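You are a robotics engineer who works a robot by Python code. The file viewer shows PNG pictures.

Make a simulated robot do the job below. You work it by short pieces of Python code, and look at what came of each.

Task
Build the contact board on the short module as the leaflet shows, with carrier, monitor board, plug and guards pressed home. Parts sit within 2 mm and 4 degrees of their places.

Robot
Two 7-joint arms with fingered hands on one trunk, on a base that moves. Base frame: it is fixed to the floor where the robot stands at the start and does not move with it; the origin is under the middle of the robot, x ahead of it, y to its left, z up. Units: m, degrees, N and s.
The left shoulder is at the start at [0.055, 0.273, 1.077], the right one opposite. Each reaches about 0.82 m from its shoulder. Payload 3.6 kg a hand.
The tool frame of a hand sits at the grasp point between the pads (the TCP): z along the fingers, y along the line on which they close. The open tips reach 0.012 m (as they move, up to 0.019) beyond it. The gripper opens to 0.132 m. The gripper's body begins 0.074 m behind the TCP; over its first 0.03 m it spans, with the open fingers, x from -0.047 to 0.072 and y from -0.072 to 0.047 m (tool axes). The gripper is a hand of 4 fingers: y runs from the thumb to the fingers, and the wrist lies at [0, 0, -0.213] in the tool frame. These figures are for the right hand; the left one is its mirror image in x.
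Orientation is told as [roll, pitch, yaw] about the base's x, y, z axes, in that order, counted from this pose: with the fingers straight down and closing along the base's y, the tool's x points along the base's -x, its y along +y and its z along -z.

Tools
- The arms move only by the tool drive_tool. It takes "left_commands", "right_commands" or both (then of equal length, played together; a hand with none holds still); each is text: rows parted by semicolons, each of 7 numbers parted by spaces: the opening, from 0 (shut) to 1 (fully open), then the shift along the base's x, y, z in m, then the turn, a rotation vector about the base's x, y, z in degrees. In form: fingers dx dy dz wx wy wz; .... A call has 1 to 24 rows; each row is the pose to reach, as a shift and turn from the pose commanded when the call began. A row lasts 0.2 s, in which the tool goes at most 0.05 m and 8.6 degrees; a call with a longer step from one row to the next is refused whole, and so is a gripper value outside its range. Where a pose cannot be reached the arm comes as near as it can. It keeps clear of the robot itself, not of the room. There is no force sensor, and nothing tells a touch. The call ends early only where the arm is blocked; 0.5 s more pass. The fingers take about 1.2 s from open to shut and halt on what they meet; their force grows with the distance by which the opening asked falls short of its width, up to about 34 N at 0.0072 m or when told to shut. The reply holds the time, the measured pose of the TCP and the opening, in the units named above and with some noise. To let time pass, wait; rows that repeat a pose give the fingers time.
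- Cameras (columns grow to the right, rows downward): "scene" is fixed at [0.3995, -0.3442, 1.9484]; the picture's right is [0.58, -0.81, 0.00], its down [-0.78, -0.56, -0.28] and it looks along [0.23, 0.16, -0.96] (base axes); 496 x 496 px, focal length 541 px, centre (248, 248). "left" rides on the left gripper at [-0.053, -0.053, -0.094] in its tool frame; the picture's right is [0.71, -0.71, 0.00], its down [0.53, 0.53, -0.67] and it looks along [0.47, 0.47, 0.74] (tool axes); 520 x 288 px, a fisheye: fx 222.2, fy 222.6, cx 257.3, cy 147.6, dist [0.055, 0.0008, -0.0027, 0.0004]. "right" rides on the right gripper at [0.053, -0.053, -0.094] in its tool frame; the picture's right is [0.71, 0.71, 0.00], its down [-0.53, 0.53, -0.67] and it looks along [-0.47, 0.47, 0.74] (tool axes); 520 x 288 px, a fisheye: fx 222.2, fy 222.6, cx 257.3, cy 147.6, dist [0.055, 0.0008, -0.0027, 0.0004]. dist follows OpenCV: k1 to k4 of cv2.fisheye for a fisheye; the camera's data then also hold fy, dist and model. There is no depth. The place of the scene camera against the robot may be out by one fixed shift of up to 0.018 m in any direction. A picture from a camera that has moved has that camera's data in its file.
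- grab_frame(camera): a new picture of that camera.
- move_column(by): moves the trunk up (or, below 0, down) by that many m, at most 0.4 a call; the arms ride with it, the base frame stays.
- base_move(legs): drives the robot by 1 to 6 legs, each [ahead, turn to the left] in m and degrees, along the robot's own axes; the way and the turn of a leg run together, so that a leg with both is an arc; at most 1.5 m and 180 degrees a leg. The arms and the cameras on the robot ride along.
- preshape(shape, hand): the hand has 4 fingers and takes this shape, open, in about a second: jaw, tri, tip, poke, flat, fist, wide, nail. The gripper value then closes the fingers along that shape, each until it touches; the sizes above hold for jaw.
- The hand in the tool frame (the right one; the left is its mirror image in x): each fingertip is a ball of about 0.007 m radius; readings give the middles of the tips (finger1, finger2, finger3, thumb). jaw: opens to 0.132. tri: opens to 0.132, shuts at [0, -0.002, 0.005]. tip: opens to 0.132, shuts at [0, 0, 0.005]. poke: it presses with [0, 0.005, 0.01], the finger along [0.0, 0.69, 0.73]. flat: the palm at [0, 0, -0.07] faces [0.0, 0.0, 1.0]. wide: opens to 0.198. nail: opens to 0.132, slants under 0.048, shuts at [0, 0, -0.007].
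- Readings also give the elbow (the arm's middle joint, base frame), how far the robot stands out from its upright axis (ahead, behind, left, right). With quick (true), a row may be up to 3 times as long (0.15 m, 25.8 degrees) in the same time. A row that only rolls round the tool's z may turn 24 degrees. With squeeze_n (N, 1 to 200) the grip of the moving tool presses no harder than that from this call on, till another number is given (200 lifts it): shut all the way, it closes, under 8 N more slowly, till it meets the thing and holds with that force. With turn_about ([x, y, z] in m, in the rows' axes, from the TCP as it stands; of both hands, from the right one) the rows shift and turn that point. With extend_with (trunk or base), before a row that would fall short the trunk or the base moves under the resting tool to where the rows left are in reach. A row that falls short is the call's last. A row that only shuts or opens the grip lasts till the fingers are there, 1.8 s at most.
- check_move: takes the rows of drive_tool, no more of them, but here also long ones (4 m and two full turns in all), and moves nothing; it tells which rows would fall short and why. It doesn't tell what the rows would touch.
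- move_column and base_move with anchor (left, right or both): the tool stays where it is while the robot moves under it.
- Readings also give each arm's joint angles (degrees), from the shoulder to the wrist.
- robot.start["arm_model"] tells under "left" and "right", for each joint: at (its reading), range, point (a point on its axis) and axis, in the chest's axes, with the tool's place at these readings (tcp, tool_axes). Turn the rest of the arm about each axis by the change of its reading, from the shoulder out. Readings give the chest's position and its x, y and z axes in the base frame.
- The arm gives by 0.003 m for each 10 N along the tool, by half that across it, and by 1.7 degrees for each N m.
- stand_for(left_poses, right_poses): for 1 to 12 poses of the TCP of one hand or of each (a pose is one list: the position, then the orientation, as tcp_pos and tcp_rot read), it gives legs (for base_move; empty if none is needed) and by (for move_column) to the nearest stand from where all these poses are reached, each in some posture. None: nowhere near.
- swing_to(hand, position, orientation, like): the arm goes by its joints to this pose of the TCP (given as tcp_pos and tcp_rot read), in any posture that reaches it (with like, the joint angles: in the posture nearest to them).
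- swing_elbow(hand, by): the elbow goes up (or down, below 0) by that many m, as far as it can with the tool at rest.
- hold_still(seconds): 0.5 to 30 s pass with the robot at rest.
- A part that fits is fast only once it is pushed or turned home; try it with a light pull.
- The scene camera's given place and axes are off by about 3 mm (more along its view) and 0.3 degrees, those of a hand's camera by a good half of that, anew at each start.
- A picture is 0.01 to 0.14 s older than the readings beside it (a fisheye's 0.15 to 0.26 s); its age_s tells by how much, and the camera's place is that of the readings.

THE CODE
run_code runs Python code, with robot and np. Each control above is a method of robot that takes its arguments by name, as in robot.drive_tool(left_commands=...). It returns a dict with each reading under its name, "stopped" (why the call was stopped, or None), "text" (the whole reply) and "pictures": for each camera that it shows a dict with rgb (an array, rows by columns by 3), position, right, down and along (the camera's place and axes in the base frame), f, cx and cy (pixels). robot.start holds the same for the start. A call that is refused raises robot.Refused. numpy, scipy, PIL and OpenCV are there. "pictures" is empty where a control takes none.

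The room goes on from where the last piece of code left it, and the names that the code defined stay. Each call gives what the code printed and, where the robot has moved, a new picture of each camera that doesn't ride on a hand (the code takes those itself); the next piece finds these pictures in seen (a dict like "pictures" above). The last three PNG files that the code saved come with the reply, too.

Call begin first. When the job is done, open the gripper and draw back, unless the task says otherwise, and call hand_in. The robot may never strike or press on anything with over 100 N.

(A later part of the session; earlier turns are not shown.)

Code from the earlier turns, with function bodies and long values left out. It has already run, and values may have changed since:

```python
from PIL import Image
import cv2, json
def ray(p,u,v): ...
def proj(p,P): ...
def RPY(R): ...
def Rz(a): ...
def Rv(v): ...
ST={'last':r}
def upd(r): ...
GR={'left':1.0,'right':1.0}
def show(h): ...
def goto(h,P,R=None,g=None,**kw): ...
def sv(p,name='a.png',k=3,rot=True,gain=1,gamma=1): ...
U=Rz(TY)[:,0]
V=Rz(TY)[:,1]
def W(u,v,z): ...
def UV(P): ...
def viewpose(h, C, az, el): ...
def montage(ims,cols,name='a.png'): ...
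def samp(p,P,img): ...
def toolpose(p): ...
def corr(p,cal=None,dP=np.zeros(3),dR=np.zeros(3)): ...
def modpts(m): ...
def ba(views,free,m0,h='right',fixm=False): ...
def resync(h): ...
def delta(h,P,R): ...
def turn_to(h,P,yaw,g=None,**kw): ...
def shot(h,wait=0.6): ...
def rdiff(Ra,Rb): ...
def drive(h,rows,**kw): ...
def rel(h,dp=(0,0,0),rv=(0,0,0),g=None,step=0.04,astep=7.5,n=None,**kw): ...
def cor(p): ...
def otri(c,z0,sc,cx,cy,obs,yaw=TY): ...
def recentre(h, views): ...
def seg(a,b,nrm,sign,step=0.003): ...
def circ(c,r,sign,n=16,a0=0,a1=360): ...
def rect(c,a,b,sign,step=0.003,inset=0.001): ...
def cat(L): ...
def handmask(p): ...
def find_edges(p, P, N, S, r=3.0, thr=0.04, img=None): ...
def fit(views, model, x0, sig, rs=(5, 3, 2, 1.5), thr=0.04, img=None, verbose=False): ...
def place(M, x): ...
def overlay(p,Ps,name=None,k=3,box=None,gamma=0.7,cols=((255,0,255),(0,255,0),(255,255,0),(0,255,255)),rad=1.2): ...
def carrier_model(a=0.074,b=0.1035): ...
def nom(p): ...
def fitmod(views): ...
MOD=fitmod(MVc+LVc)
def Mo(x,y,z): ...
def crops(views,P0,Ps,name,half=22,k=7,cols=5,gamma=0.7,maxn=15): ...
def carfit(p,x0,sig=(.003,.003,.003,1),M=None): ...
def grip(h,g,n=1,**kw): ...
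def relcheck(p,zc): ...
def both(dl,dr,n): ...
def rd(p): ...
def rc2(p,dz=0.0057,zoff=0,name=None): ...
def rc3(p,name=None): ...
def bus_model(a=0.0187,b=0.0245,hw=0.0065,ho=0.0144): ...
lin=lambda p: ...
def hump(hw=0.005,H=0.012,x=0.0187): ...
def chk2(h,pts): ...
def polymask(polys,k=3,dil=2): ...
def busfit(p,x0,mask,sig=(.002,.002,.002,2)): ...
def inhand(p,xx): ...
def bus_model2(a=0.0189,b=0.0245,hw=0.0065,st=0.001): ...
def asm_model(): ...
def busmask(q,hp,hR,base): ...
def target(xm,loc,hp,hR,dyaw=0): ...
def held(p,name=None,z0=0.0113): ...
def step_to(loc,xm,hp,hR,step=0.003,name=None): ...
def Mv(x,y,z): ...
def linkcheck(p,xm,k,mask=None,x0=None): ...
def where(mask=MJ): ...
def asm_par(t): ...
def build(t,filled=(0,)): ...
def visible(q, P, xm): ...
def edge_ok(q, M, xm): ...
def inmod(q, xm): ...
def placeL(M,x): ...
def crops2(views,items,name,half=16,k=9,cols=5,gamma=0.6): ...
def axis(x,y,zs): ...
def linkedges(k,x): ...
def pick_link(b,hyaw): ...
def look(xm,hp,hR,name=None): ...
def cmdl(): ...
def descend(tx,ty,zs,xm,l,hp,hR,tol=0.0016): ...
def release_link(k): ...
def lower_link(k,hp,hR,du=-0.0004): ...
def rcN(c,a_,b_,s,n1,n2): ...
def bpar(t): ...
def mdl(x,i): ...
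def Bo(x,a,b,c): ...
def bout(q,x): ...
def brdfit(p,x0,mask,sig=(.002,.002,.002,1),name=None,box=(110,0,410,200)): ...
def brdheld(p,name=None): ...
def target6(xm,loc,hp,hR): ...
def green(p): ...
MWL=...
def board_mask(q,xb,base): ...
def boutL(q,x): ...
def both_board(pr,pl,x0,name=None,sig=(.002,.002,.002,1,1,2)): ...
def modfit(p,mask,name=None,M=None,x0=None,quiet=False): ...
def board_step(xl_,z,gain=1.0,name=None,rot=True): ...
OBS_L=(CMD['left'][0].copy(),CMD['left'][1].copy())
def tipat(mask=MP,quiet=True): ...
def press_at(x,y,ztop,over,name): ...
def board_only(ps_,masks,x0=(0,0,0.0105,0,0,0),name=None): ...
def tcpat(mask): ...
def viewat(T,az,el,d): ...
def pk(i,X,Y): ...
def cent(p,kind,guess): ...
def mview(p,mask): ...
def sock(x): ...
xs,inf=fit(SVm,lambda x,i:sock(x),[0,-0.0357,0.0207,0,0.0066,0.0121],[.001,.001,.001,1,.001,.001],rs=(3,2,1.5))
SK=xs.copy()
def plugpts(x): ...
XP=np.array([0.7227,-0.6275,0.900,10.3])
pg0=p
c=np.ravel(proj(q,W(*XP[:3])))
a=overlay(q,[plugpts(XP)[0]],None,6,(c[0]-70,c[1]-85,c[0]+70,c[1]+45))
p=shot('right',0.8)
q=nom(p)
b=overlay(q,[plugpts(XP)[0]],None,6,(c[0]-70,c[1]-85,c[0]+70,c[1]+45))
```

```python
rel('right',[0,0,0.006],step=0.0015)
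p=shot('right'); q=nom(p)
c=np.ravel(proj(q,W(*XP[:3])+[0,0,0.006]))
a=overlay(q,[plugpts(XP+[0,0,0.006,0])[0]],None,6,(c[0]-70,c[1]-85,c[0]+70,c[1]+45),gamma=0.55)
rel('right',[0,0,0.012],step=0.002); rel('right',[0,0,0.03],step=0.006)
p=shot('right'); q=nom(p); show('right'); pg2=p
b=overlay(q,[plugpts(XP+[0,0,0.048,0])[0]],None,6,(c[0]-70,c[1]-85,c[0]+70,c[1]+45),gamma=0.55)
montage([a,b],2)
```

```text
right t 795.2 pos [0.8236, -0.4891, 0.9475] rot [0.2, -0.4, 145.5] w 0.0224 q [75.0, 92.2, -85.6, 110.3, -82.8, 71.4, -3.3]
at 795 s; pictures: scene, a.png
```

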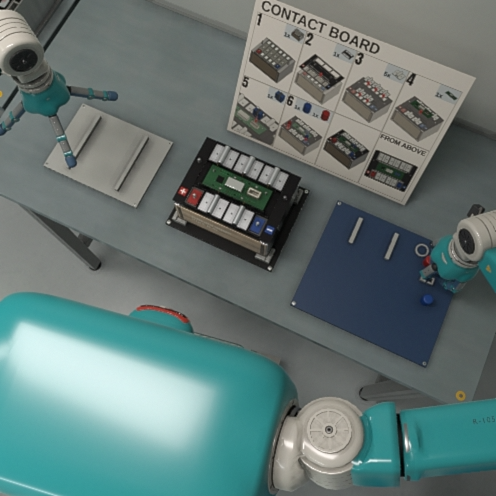

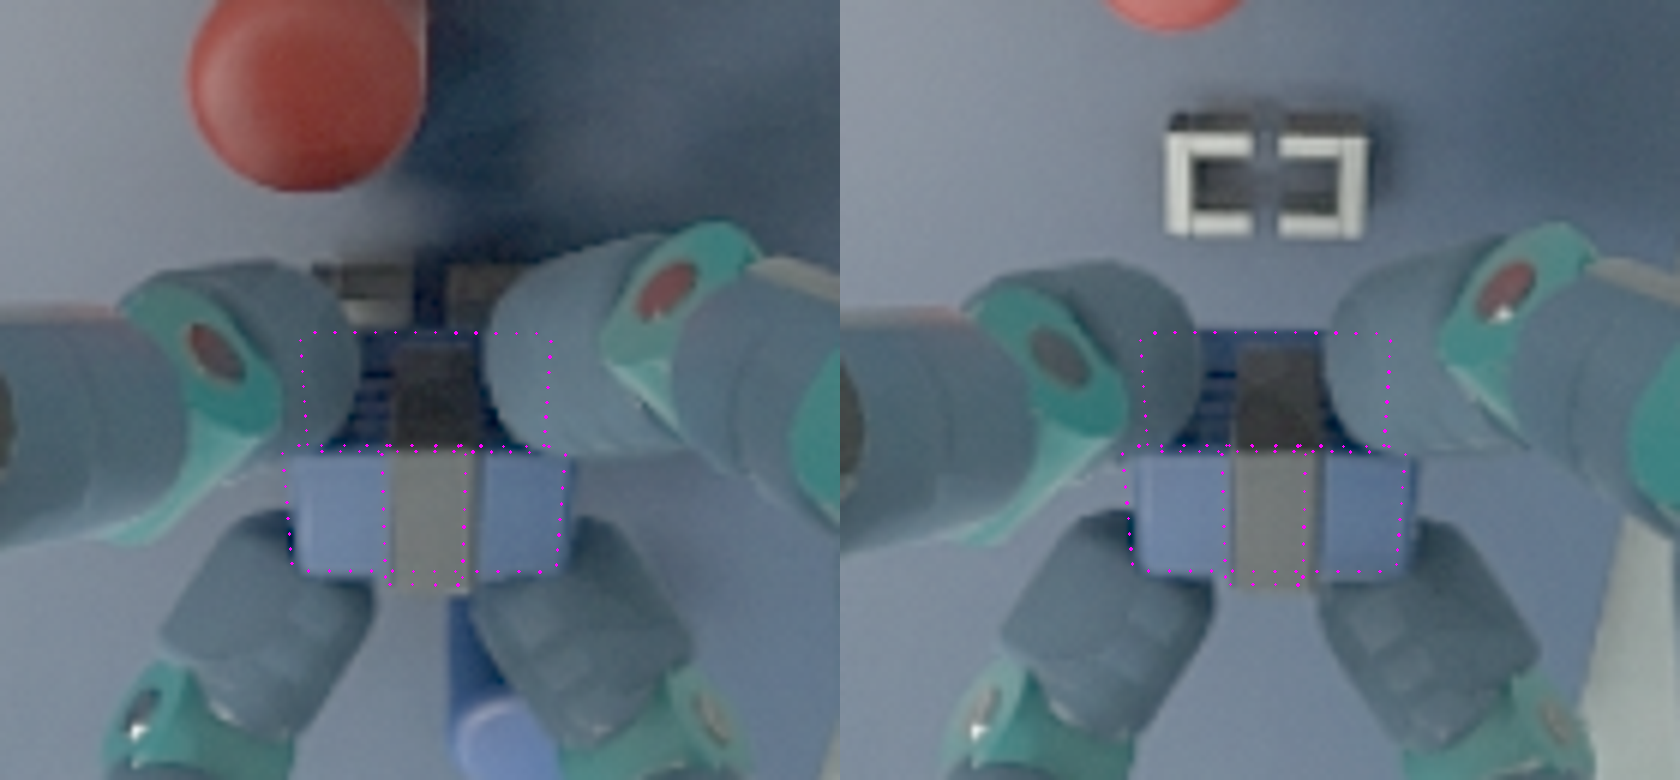

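```python
def plugM(d):
    # d: strap half x, strap half y, body half x, body half y, body top z, body low z, strap low z
    sx,sy,bx,by,zt,zl,zs=d; L=[]
    def sg(a,b,n,s,k): 
        a=np.array(a,float); b=np.array(b,float); t=(np.arange(k)+.5)/k
        return a+t[:,None]*(b-a),np.tile(np.array(n,float),(k,1)),np.full(k,float(s))
    L.append(sg((sx,-.0028,0),(sx,.0028,0),(1,0,0),1,6))      # strap front top edge
    L.append(sg((-sx,-.0025,0),(-sx,.0025,0),(-1,0,0),1,5))   # strap back top edge
    for s in (1,-1):
        L.append(sg((-.006,s*sy,0),(.006,s*sy,0),(0,s,0),1,10))
        L.append(sg((sx,s*sy,-.001),(sx,s*sy,-.013),(0,s,0),1,8))
    L.append(sg((sx,-.0025,zs),(sx,.0025,zs),(0,0,-1),1,5))
    A=cat(L); L=[]
    for s in (1,-1):
        L.append(sg((bx,s*.005,zt),(bx,s*.0085,zt),(1,0,0),1,5))
        L.append(sg((-bx,s*.005,zt),(-bx,s*.0095,zt),(-1,0,0),1,5))
        L.append(sg((-.001,s*by,zt),(.0055,s*by,zt),(0,s,0),1,6))
    L.append(sg((bx,-.005,zl),(bx,.005,zl),(1,0,0),0,10))
    return A,cat(L)
def chan(p,kind):
    a=cv2.GaussianBlur(p['rgb'].astype(np.float32),(0,0),0.5)+8
    if kind=='grey': return np.log(a[...,0]+a[...,1])-np.log(a[...,2])*0.7
    return np.log(a[...,2])
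ims=[]
for p in (pg0,pg2):
    q=nom(p); c=np.ravel(proj(q,q['P'])); 
    for k in ('grey','blue'):
        g=chan(p,k)[int(c[1])-35:int(c[1])+30,int(c[0])-35:int(c[0])+35]; g=(g-g.min())/(g.max()-g.min())
        ims.append(Image.fromarray((g*255).astype(np.uint8)).resize((700,650),Image.BICUBIC).convert('RGB'))
montage(ims,2)
print(OBS_L)
```

```text
(array([0.7193, 0.0679, 1.0029]), array([[ 0.8155, -0.5785,  0.0176],
       [-0.574 , -0.8123, -0.103 ],
       [ 0.0739,  0.0739, -0.9945]]))
at 795 s; pictures: a.png
```

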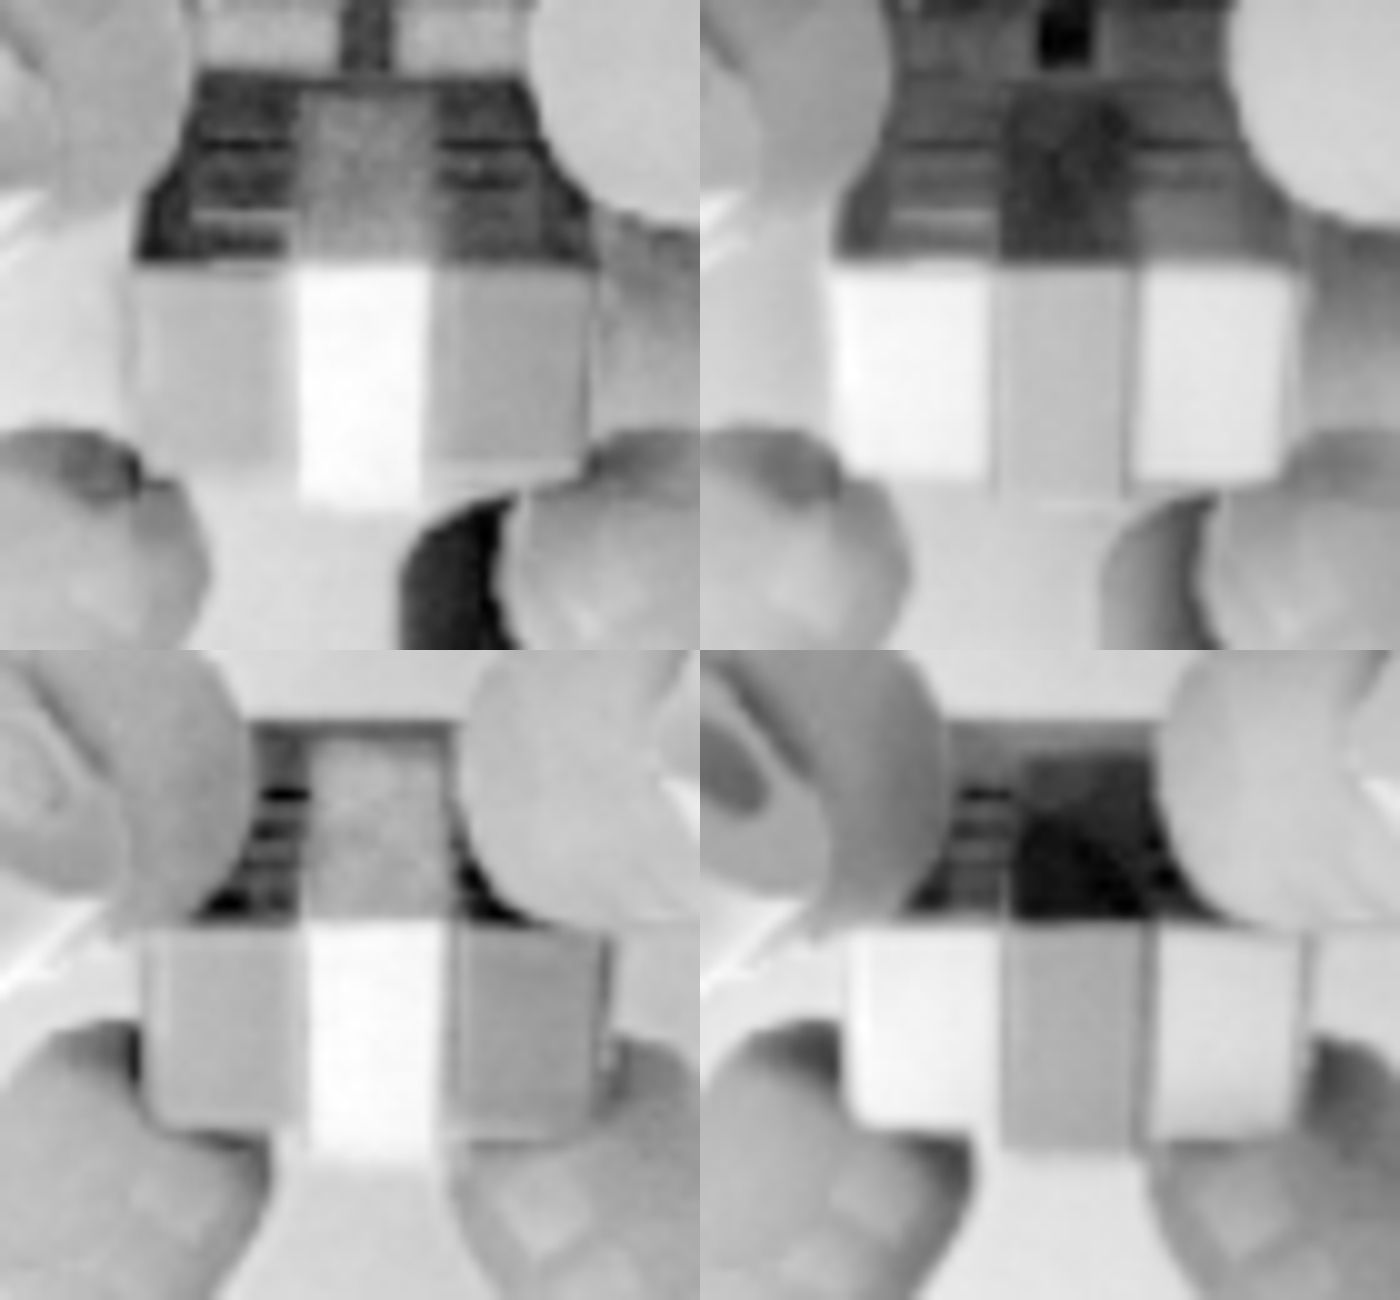

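```python
def plugE(d):
    sx,sy,bx,by,zt,zl,zs=d
    A,B=plugM(d)
    low=tuple(b[-10:] for b in B); low=(low[0],low[1],np.full(10,-1.0))
    return cat([A,low])
gch=lambda p:chan(p,'grey')
D0=np.array([.00775,.0035,.007,.012,-.001,-.0195,-.0165])
q=nom(pg0)
def m0(x,i):
    d=D0.copy(); d[0]=x[4]; d[1]=x[5]; d[5]=x[6]; d[6]=x[7]
    return place(plugE(d),x[:4])
x,inf=fit([q],m0,[*XP,D0[0],D0[1],D0[5],D0[6]],[.001,.001,0,1,.0005,.0005,.002,.002],rs=(3,2,1.5),img=gch)
print(np.round(x*[1e3,1e3,1e3,1,1e3,1e3,1e3,1e3],2),inf['n'],inf['inl'],inf['med'])
DP=D0.copy(); DP[[0,1,5,6]]=x[4:]
a=overlay(q,[m0(x,0)[0]],None,10,(220,120,295,195),gamma=0.5)
def plugfit(p,name=None):
    q=nom(p); P=UV(q['P']); yaw=RPY(q['Rt'])[2]-135
    x0=np.array([P[0],P[1],P[2]+0.0015,yaw,0,0])
    x,inf=fit([q],lambda x,i:place(plugE(DP),x),x0,[.001,.001,.0002,1.5,2,2],rs=(3,2,1.5),img=gch)
    tip=W(*x[:3])+Rv(x[4]*U+x[5]*V)@np.array([0,0,-0.028])
    print('plug off',np.round((x-x0)*[1e3,1e3,1e3,1,1,1],2),inf['n'],inf['inl'],'sd',np.round(inf['sd']*[1e3,1e3,1e3,1,1,1],2),'tip off',np.round(UV(tip-q['P'])*1000,2))
    return x,overlay(q,[place(plugE(DP),x)[0]],None,10,(220,120,295,195),gamma=0.5)
x1,b=plugfit(pg0); x2,b=plugfit(pg2)
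goto('right',W(0.7227,-0.6275,1.05),step=0.02)
goto('right',Mo(SK[0],SK[1],0.085),[0,0,144.66-0.25],step=0.025)
goto('right',Mo(SK[0],SK[1],0.0207+0.0275+0.02),step=0.008)
p=shot('right'); x3,c=plugfit(p); show('right')
montage([a,b,c],3,'a.png'); sv(p,'b.png',3,gamma=0.7)
```

```text
[ 722.1  -627.72  900.     10.14    8.28    3.36  -20.51  -18.17] 58 45 0.11789513590625395
plug off [-0.69 -0.32  0.01 -0.44 -1.47 -0.09] 55 45 sd [0.15 0.04 0.19 0.66 0.62 0.34] tip off [ -0.64  -1.04 -26.48]
plug off [-0.02 -1.02  1.29 -0.74  0.83 -1.78] 57 48 sd [0.31 0.04 0.42 0.57 0.59 0.32] tip off [  0.85  -0.62 -25.19]
plug off [ 2.25 -1.25  5.04  0.24  1.29 -1.83] 56 45 sd [0.34 0.06 0.45 0.9  1.08 0.34] tip off [  3.15  -0.62 -21.44]
right t 802.3 pos [0.7383, -0.1193, 1.0319] rot [-0.2, -0.2, 144.5] w 0.0227 q [98.0, 37.4, -80.0, 94.4, -78.1, 84.8, 41.4]
at 802 s; pictures: scene, b.png
```

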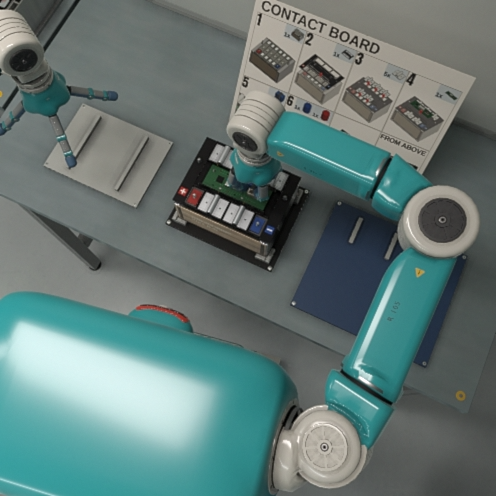

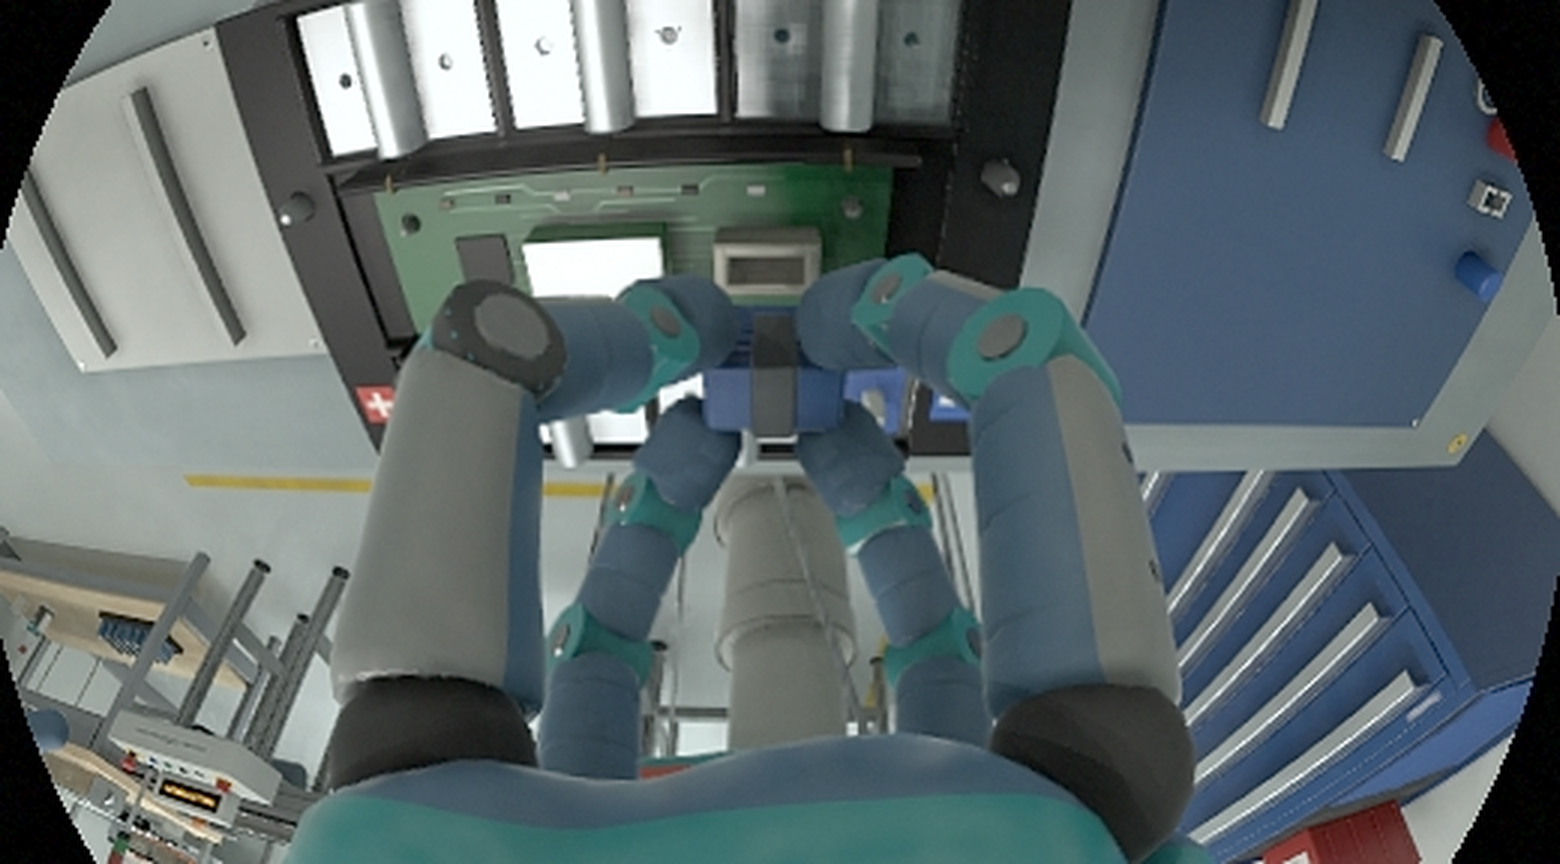

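```python
PL,RL=viewpose('left',Mo(0,0.195,0.088),279.66,36)
print(np.round(Rz(MOD[3]).T@(PL-Mo(0,0,0))*1000),RPY(RL))
for t in ([.105,0,-.019],[0,.105,-.019],[-.105,0,-.019],[0,-.105,-.019],[0,0,-.07]):
    print(np.round(Rz(MOD[3]).T@(PL+RL@np.array(t)-Mo(0,0,0))*1000))
print(chk2('left',[(PL+[0,0,0.04]+0.08*V,RL),(PL,RL)]))
show('left')
```

```text
[ -0. 102.  12.] [  8.5476   8.454  145.2929]
[74. 33. 46.]
[-74.  33.  46.]
[-74. 179.  15.]
[ 74. 179.  15.]
[ -0. 117.  80.]
every row is in reach
None
left t 802.3 pos [0.6277, 0.2365, 1.0612] rot [0.0, 0.0, 144.6] w 0.1958 q [120.9, 69.4, -120.3, 102.5, -60.7, 68.9, 76.0]
at 802 s; pictures: scene
```

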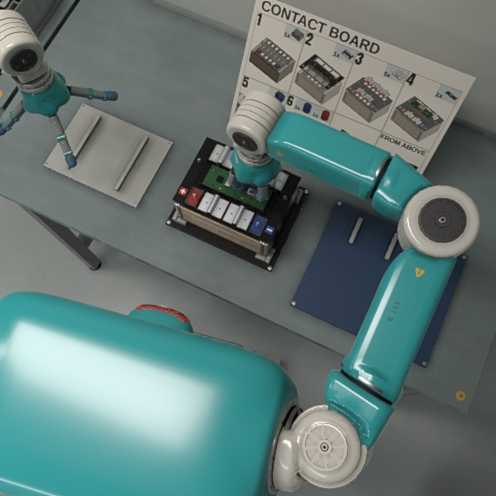

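```python
goto('left',PL+[0,0,0.04]+0.07*V,RL,step=0.03)
goto('left',PL,RL,step=0.012)
pl=shot('left'); show('left'); sv(pl,'b.png',3,gamma=0.7)
ql=cor(pl); c=np.ravel(proj(ql,Mo(SK[0],SK[1],0.04)))
overlay(ql,[],'a.png',12,(c[0]-45,c[1]-45,c[0]+45,c[1]+35),gamma=0.6)
```

```text
left t 806.6 pos [0.7135, 0.017, 0.9769] rot [8.5, 8.3, 145.2] w 0.1958 q [111.2, 38.3, -112.0, 92.2, -53.6, 51.1, 91.8]
at 807 s; pictures: scene, b.png, a.png
```

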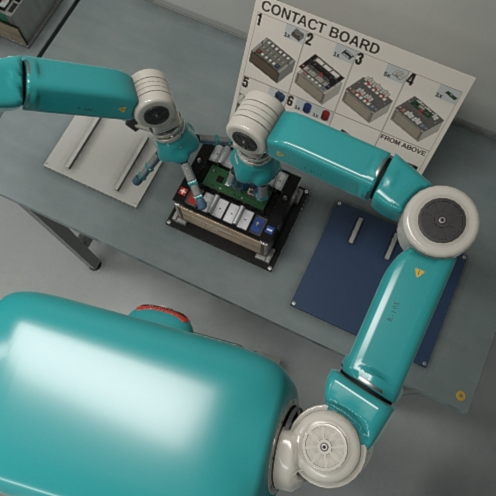

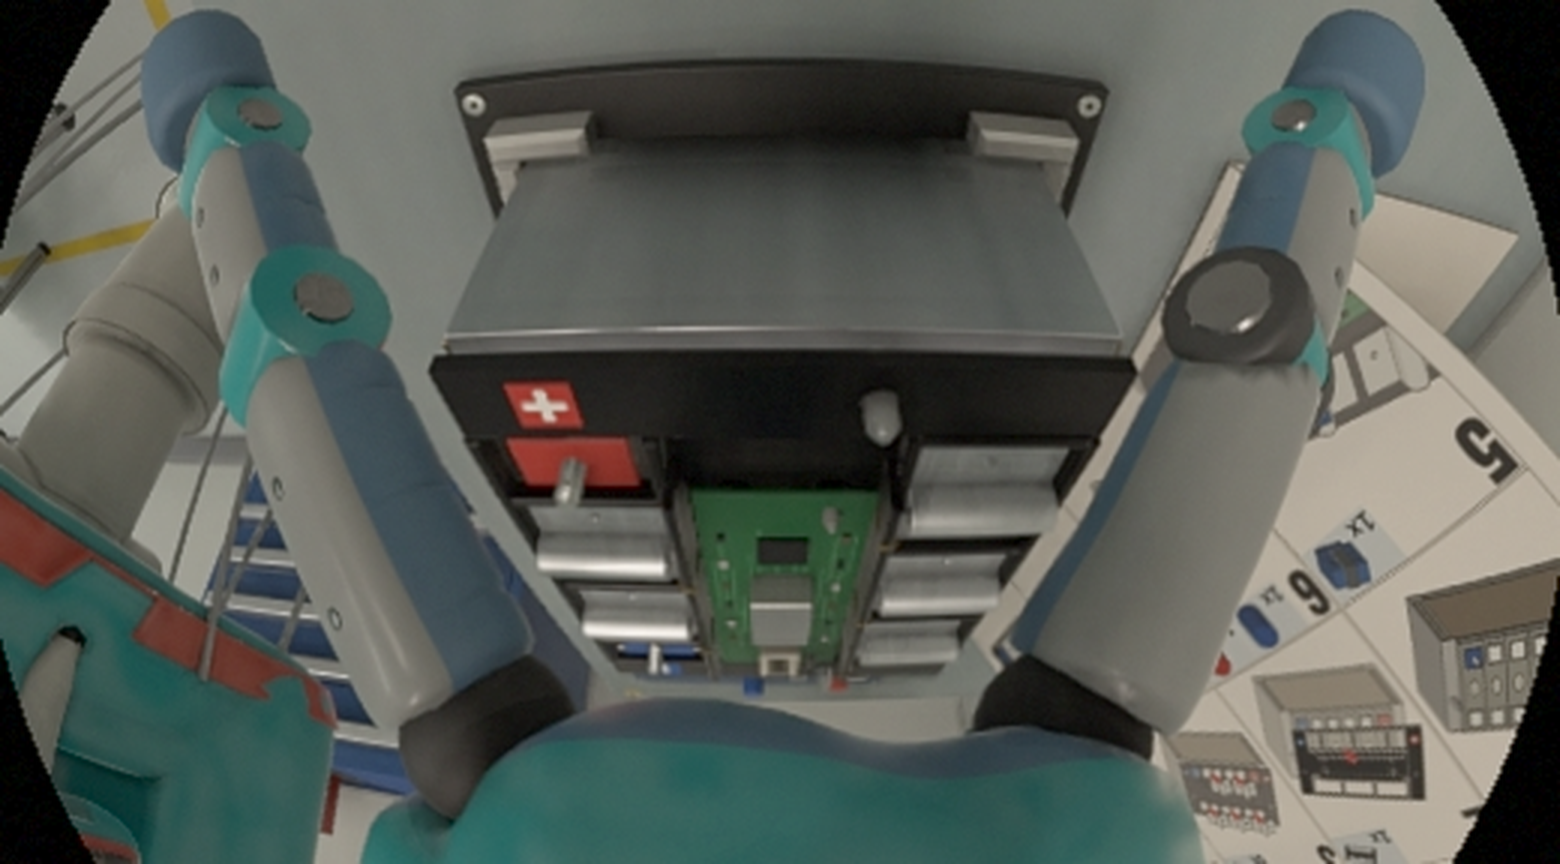

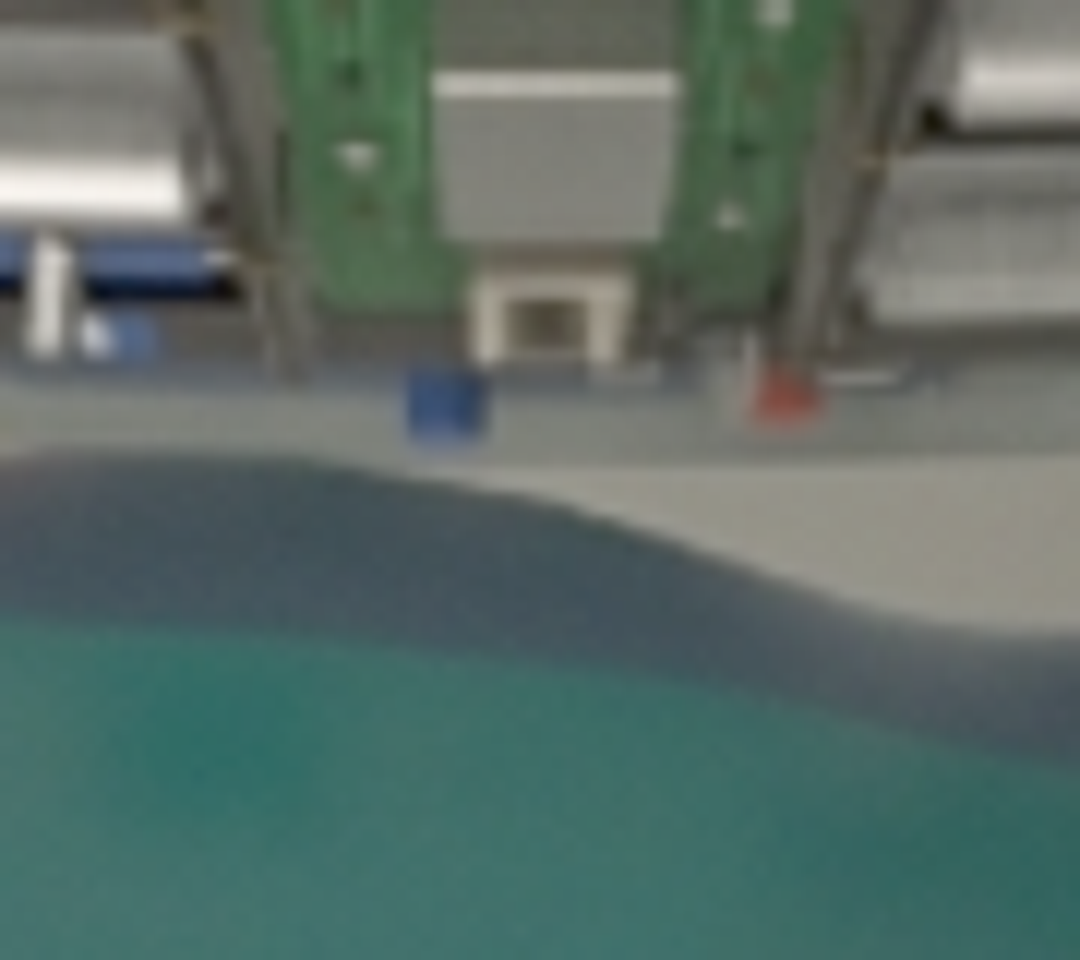

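```python
PL,RL=viewpose('left',Mo(0,0.190,0.086),279.66,26)
for t in ([.105,0,-.019],[0,.105,-.019],[-.105,0,-.019],[0,-.105,-.019],[0,0,-.07]):
    print(np.round(Rz(MOD[3]).T@(PL+RL@np.array(t)-Mo(0,0,0))*1000))
goto('left',PL,RL,step=0.008,astep=3)
pl=shot('left'); show('left'); sv(pl,'b.png',3,gamma=0.7)
ql=cor(pl); c=np.ravel(proj(ql,Mo(SK[0],SK[1],0.04)))
overlay(ql,[],'a.png',12,(c[0]-45,c[1]-45,c[0]+45,c[1]+35),gamma=0.6)
```

```text
[74. 24. 72.]
[-74.  24.  72.]
[-74. 161.  17.]
[ 74. 161.  17.]
[ -0. 112.  92.]
left t 808.5 pos [0.7172, 0.0017, 0.9917] rot [15.8, 15.3, 146.7] w 0.1958 q [107.3, 42.5, -106.8, 93.3, -49.9, 48.1, 87.2]
at 809 s; pictures: scene, b.png, a.png
```

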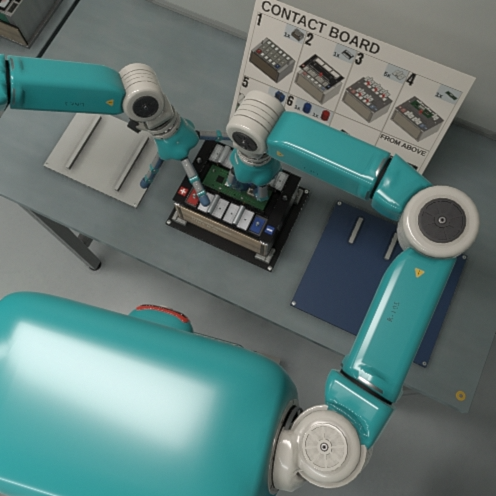

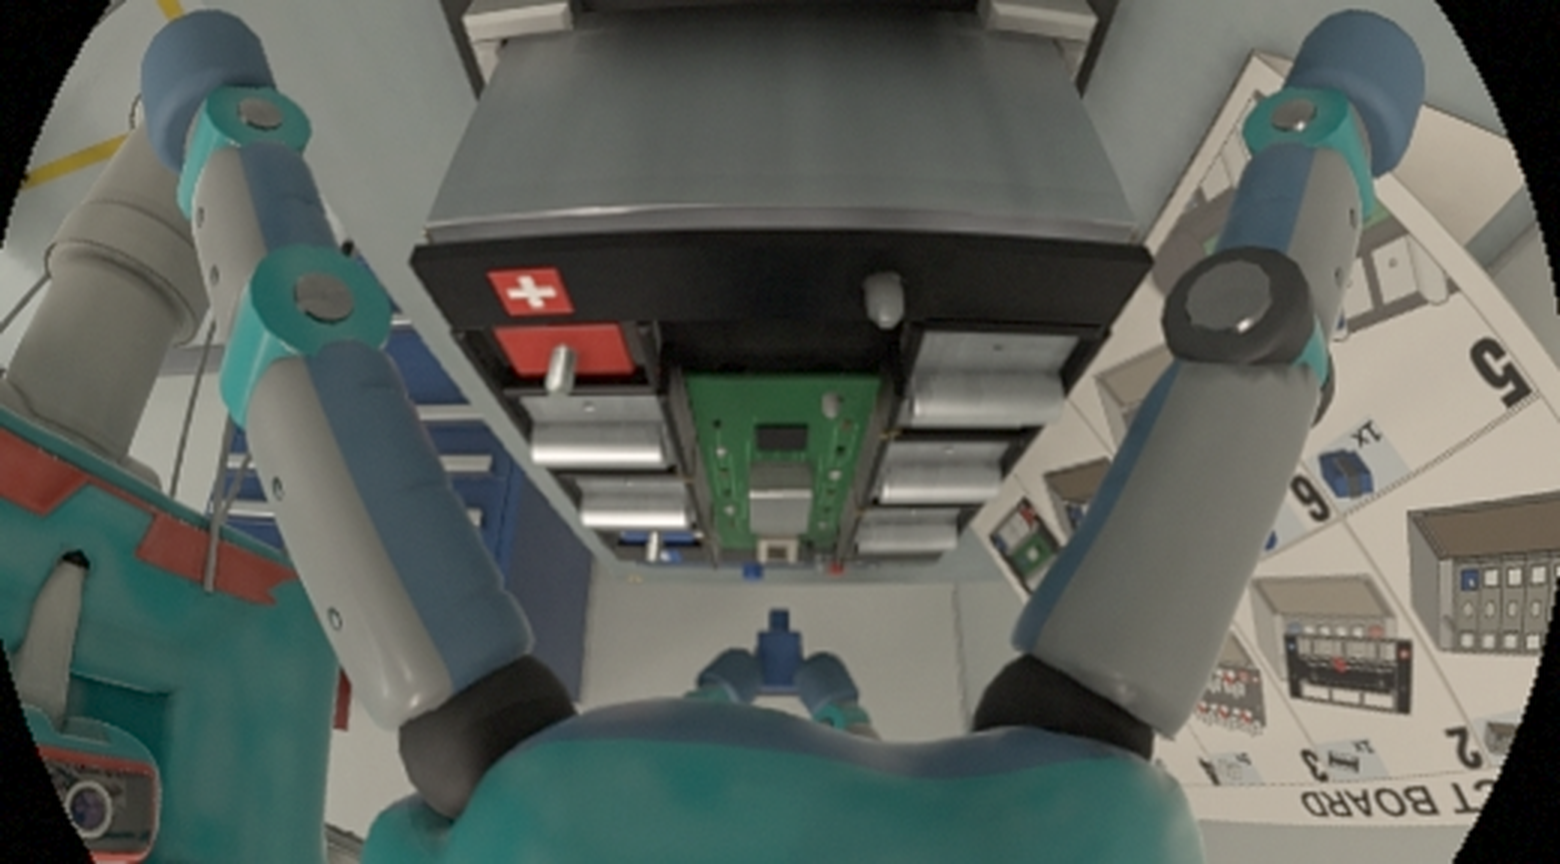

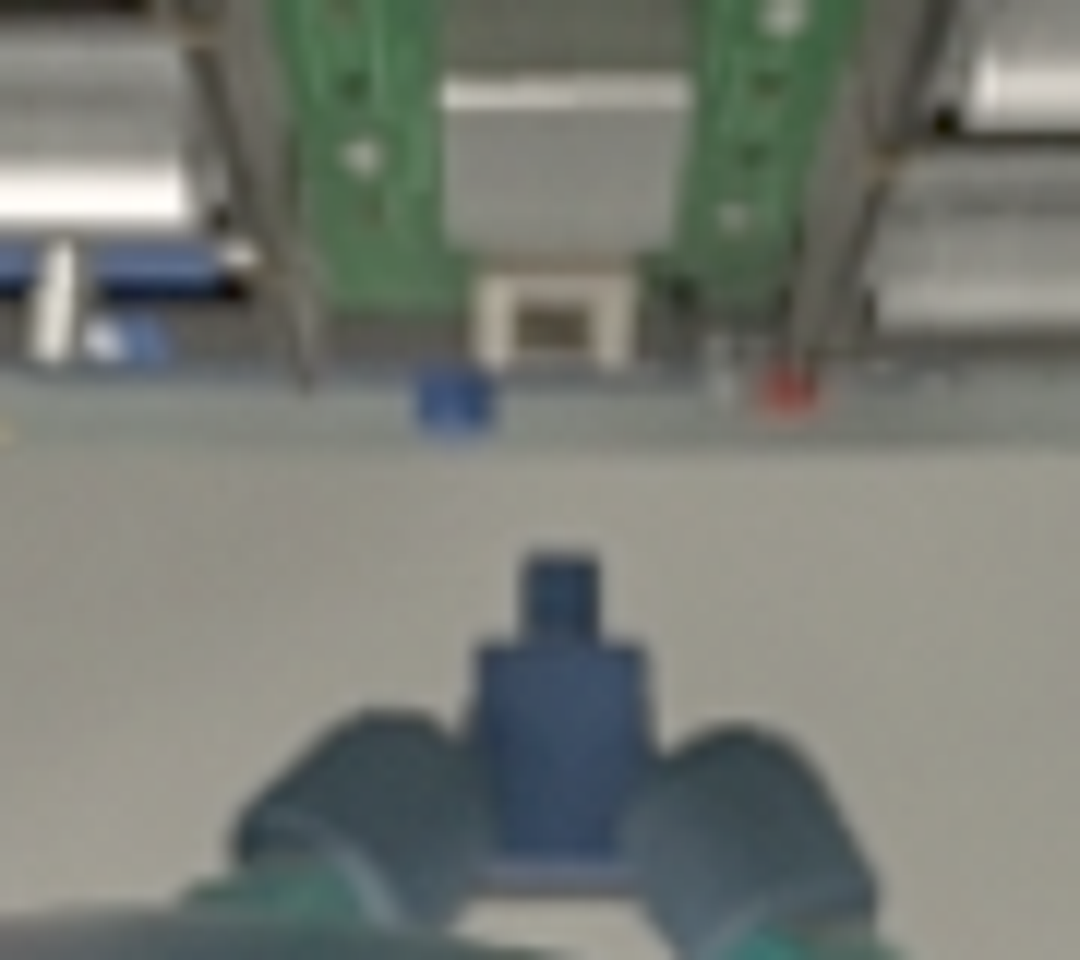

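```python
def onplane(q,u,v,ax,val):
    d=ray(q,u,v); return q['position']+d*(val-q['position'][ax])/d[ax]
def leftfit(pl,name=None,ztip=None):
    xm=modfit(pl,MWL); q=inmod(nom(pl),xm); q['mask']=MWL
    return q
qlm=leftfit(pl)
c=np.ravel(proj(cor(pl),Mo(SK[0],SK[1],0.04)))
def pz(X,Y): return int(c[0]-45)+(X+.5)/12-.5,int(c[1]-45)+(Y+.5)/12-.5
for n,(X,Y),y in (('tipL',(523,553),-0.027),('tipR',(599,553),-0.027),('bodyL',(476,645),-0.024),('bodyR',(646,645),-0.024),('top',(560,858),-0.024),('sockL',(474,270),-0.0238),('sockR',(637,270),-0.0238),('sockfarL',(478,366),-0.0482),('sockfarR',(630,366),-0.0482)):
    print(n,np.round(onplane(qlm,*pz(X,Y),1,y)*1000,2))
MPL=polymask([[(325,864),(330,680),(340,480),(370,410),(425,345),(450,290),(500,272),(560,295),(625,290),(700,272),(740,300),(800,300),(840,265),(910,248),(1000,280),(1060,295),(1125,385),(1160,470),(1190,700),(1200,864)]])
p=shot('right'); xm=modfit(p,MPL,'a.png'); qm=inmod(nom(p),xm); qm['mask']=MPL
print('TCP',np.round(Rz(xm[3]).T@(nom(p)['P']-W(*xm[:3]))*1000,2))
xs2,inf=fit([qm],lambda x,i:sock(x),SK,[.001,.001,0,1,0,0],rs=(3,2,1.5)); print('socket',np.round(xs2*[1e3,1e3,1e3,1,1e3,1e3],2),inf['n'],inf['inl'])
```

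```text
module off [ 1.79 -0.75 -2.58  0.12] 127 101 [0.08 0.15 0.09 0.05]
tipL [ -3.04 -27.    43.23]
tipR [  3.33 -27.    43.23]
bodyL [ -6.83 -24.    51.6 ]
bodyR [  7.08 -24.    51.59]
top [  0.04 -24.    69.04]
sockL [ -7.32 -23.8   19.27]
sockR [  6.66 -23.8   19.25]
sockfarL [ -7.53 -48.2   20.88]
sockfarR [  6.77 -48.2   20.87]
module off [-0.6  -0.17 -0.71 -0.06] 81 71 [0.1  0.05 0.08 0.08]
TCP [  0.23 -35.8   68.91]
socket [ -0.1  -35.71  20.68   0.07   6.67  12.2 ] 26 26
at 809 s; pictures: scene, a.png
```

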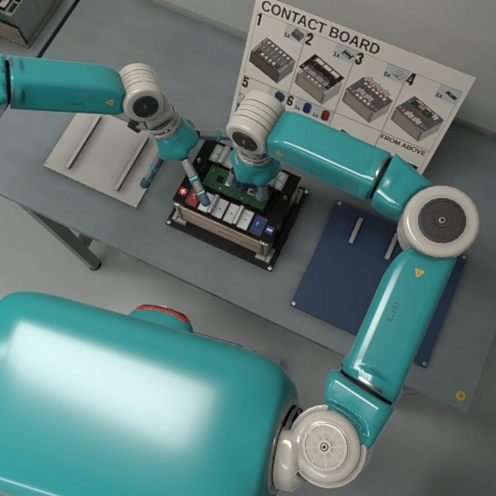

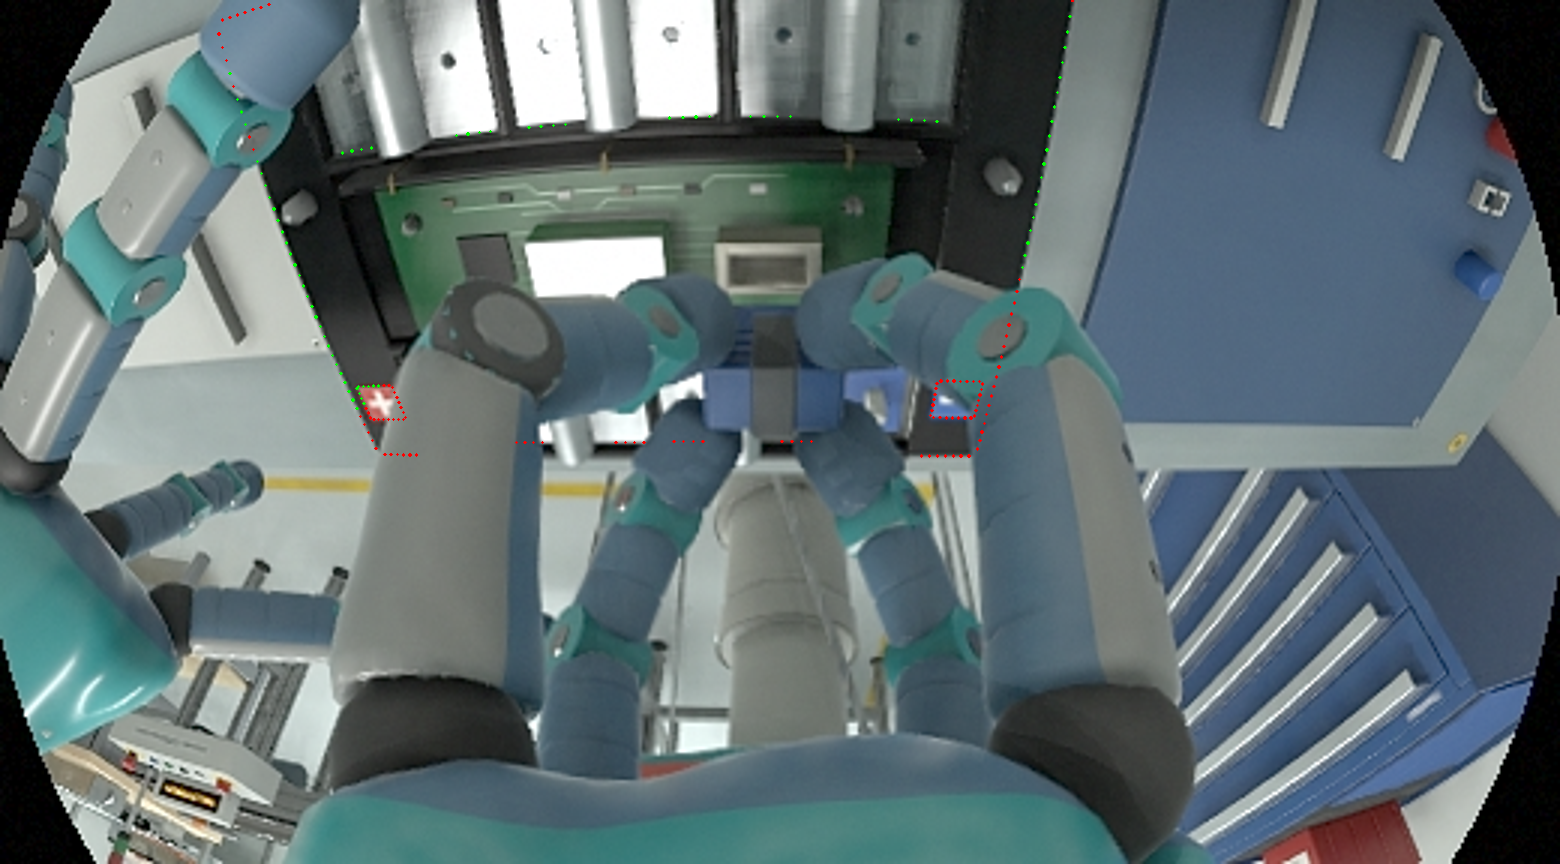

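```python
def look2(name='a.png',zc=0.03):
    p=shot('right'); xm=modfit(p,MPL,quiet=True); qm=inmod(nom(p),xm); qm['mask']=MPL
    l=Rz(xm[3]).T@(nom(p)['P']-W(*xm[:3]))
    print('TCP',np.round(l*1000,2),'cmd',np.round(cmdl()*1000,2),'w',ST['last']['right_grip_width'])
    pl=shot('left',0); c=np.ravel(proj(qlm,np.array([SK[0],SK[1],zc])))
    a=overlay(qm,[sock(SK)[0]],None,10,(217,85,297,160),gamma=0.55)
    b=overlay(pl,[],None,14,(c[0]-28,c[1]-22,c[0]+29,c[1]+31),gamma=0.6)
    montage([a,b],2,name); return p,pl,l
rel('right',Mv(-0.0005,0.0009,-0.012),step=0.004); rel('right',Mv(0,0,-0.008),step=0.002)
p,pl,l=look2()
```

```text
TCP [  0.15 -34.9   48.92] cmd [ -0.91 -35.08  48.2 ] w 0.0236
at 812 s; pictures: scene, a.png
```

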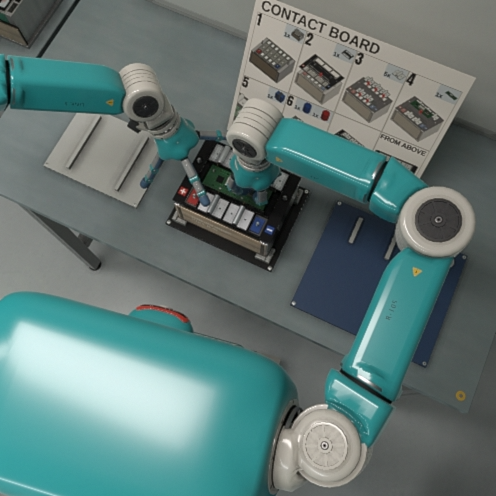

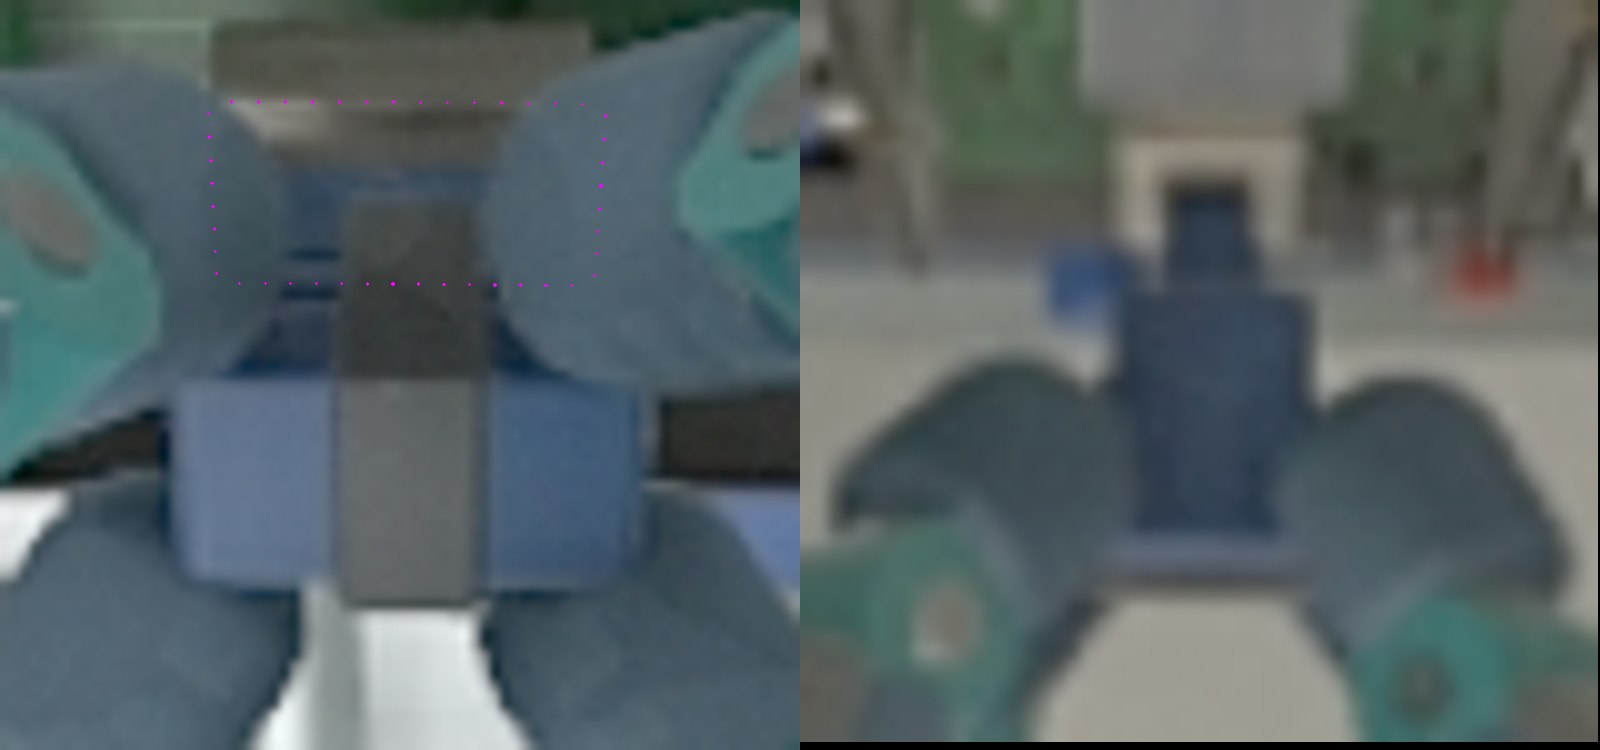

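```python
rel('right',Mv(-0.0001,0.0003,-0.001),step=0.001); rel('right',Mv(0,0,-0.005),step=0.001)
p,pl,l=look2()
```

```text
TCP [ -0.32 -34.5   43.13] cmd [ -1.01 -34.78  42.2 ] w 0.0237
at 815 s; pictures: scene, a.png
```

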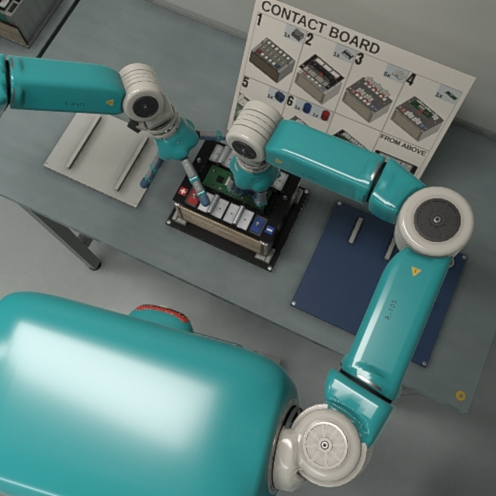

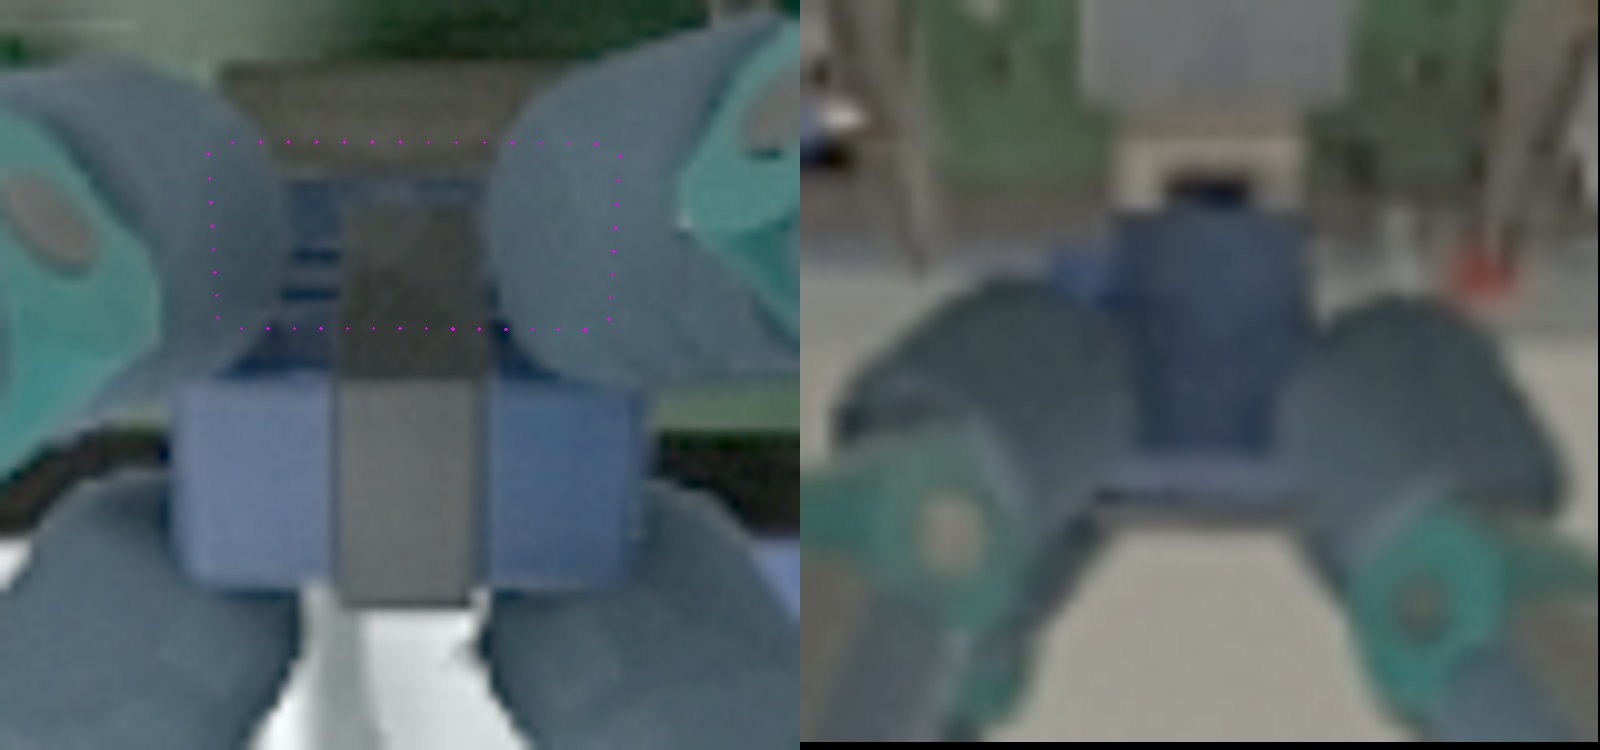

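```python
rel('right',Mv(0,0,-0.003),step=0.001)
p,pl,l=look2('b.png')
rel('right',Mv(0,0,-0.003),step=0.001)
p,pl,l=look2()
```

```text
TCP [ -0.03 -34.3   40.03] cmd [ -1.01 -34.78  39.2 ] w 0.0232
TCP [ -0.3  -33.93  38.84] cmd [ -1.01 -34.78  36.2 ] w 0.0237
at 820 s; pictures: scene, b.png, a.png
```

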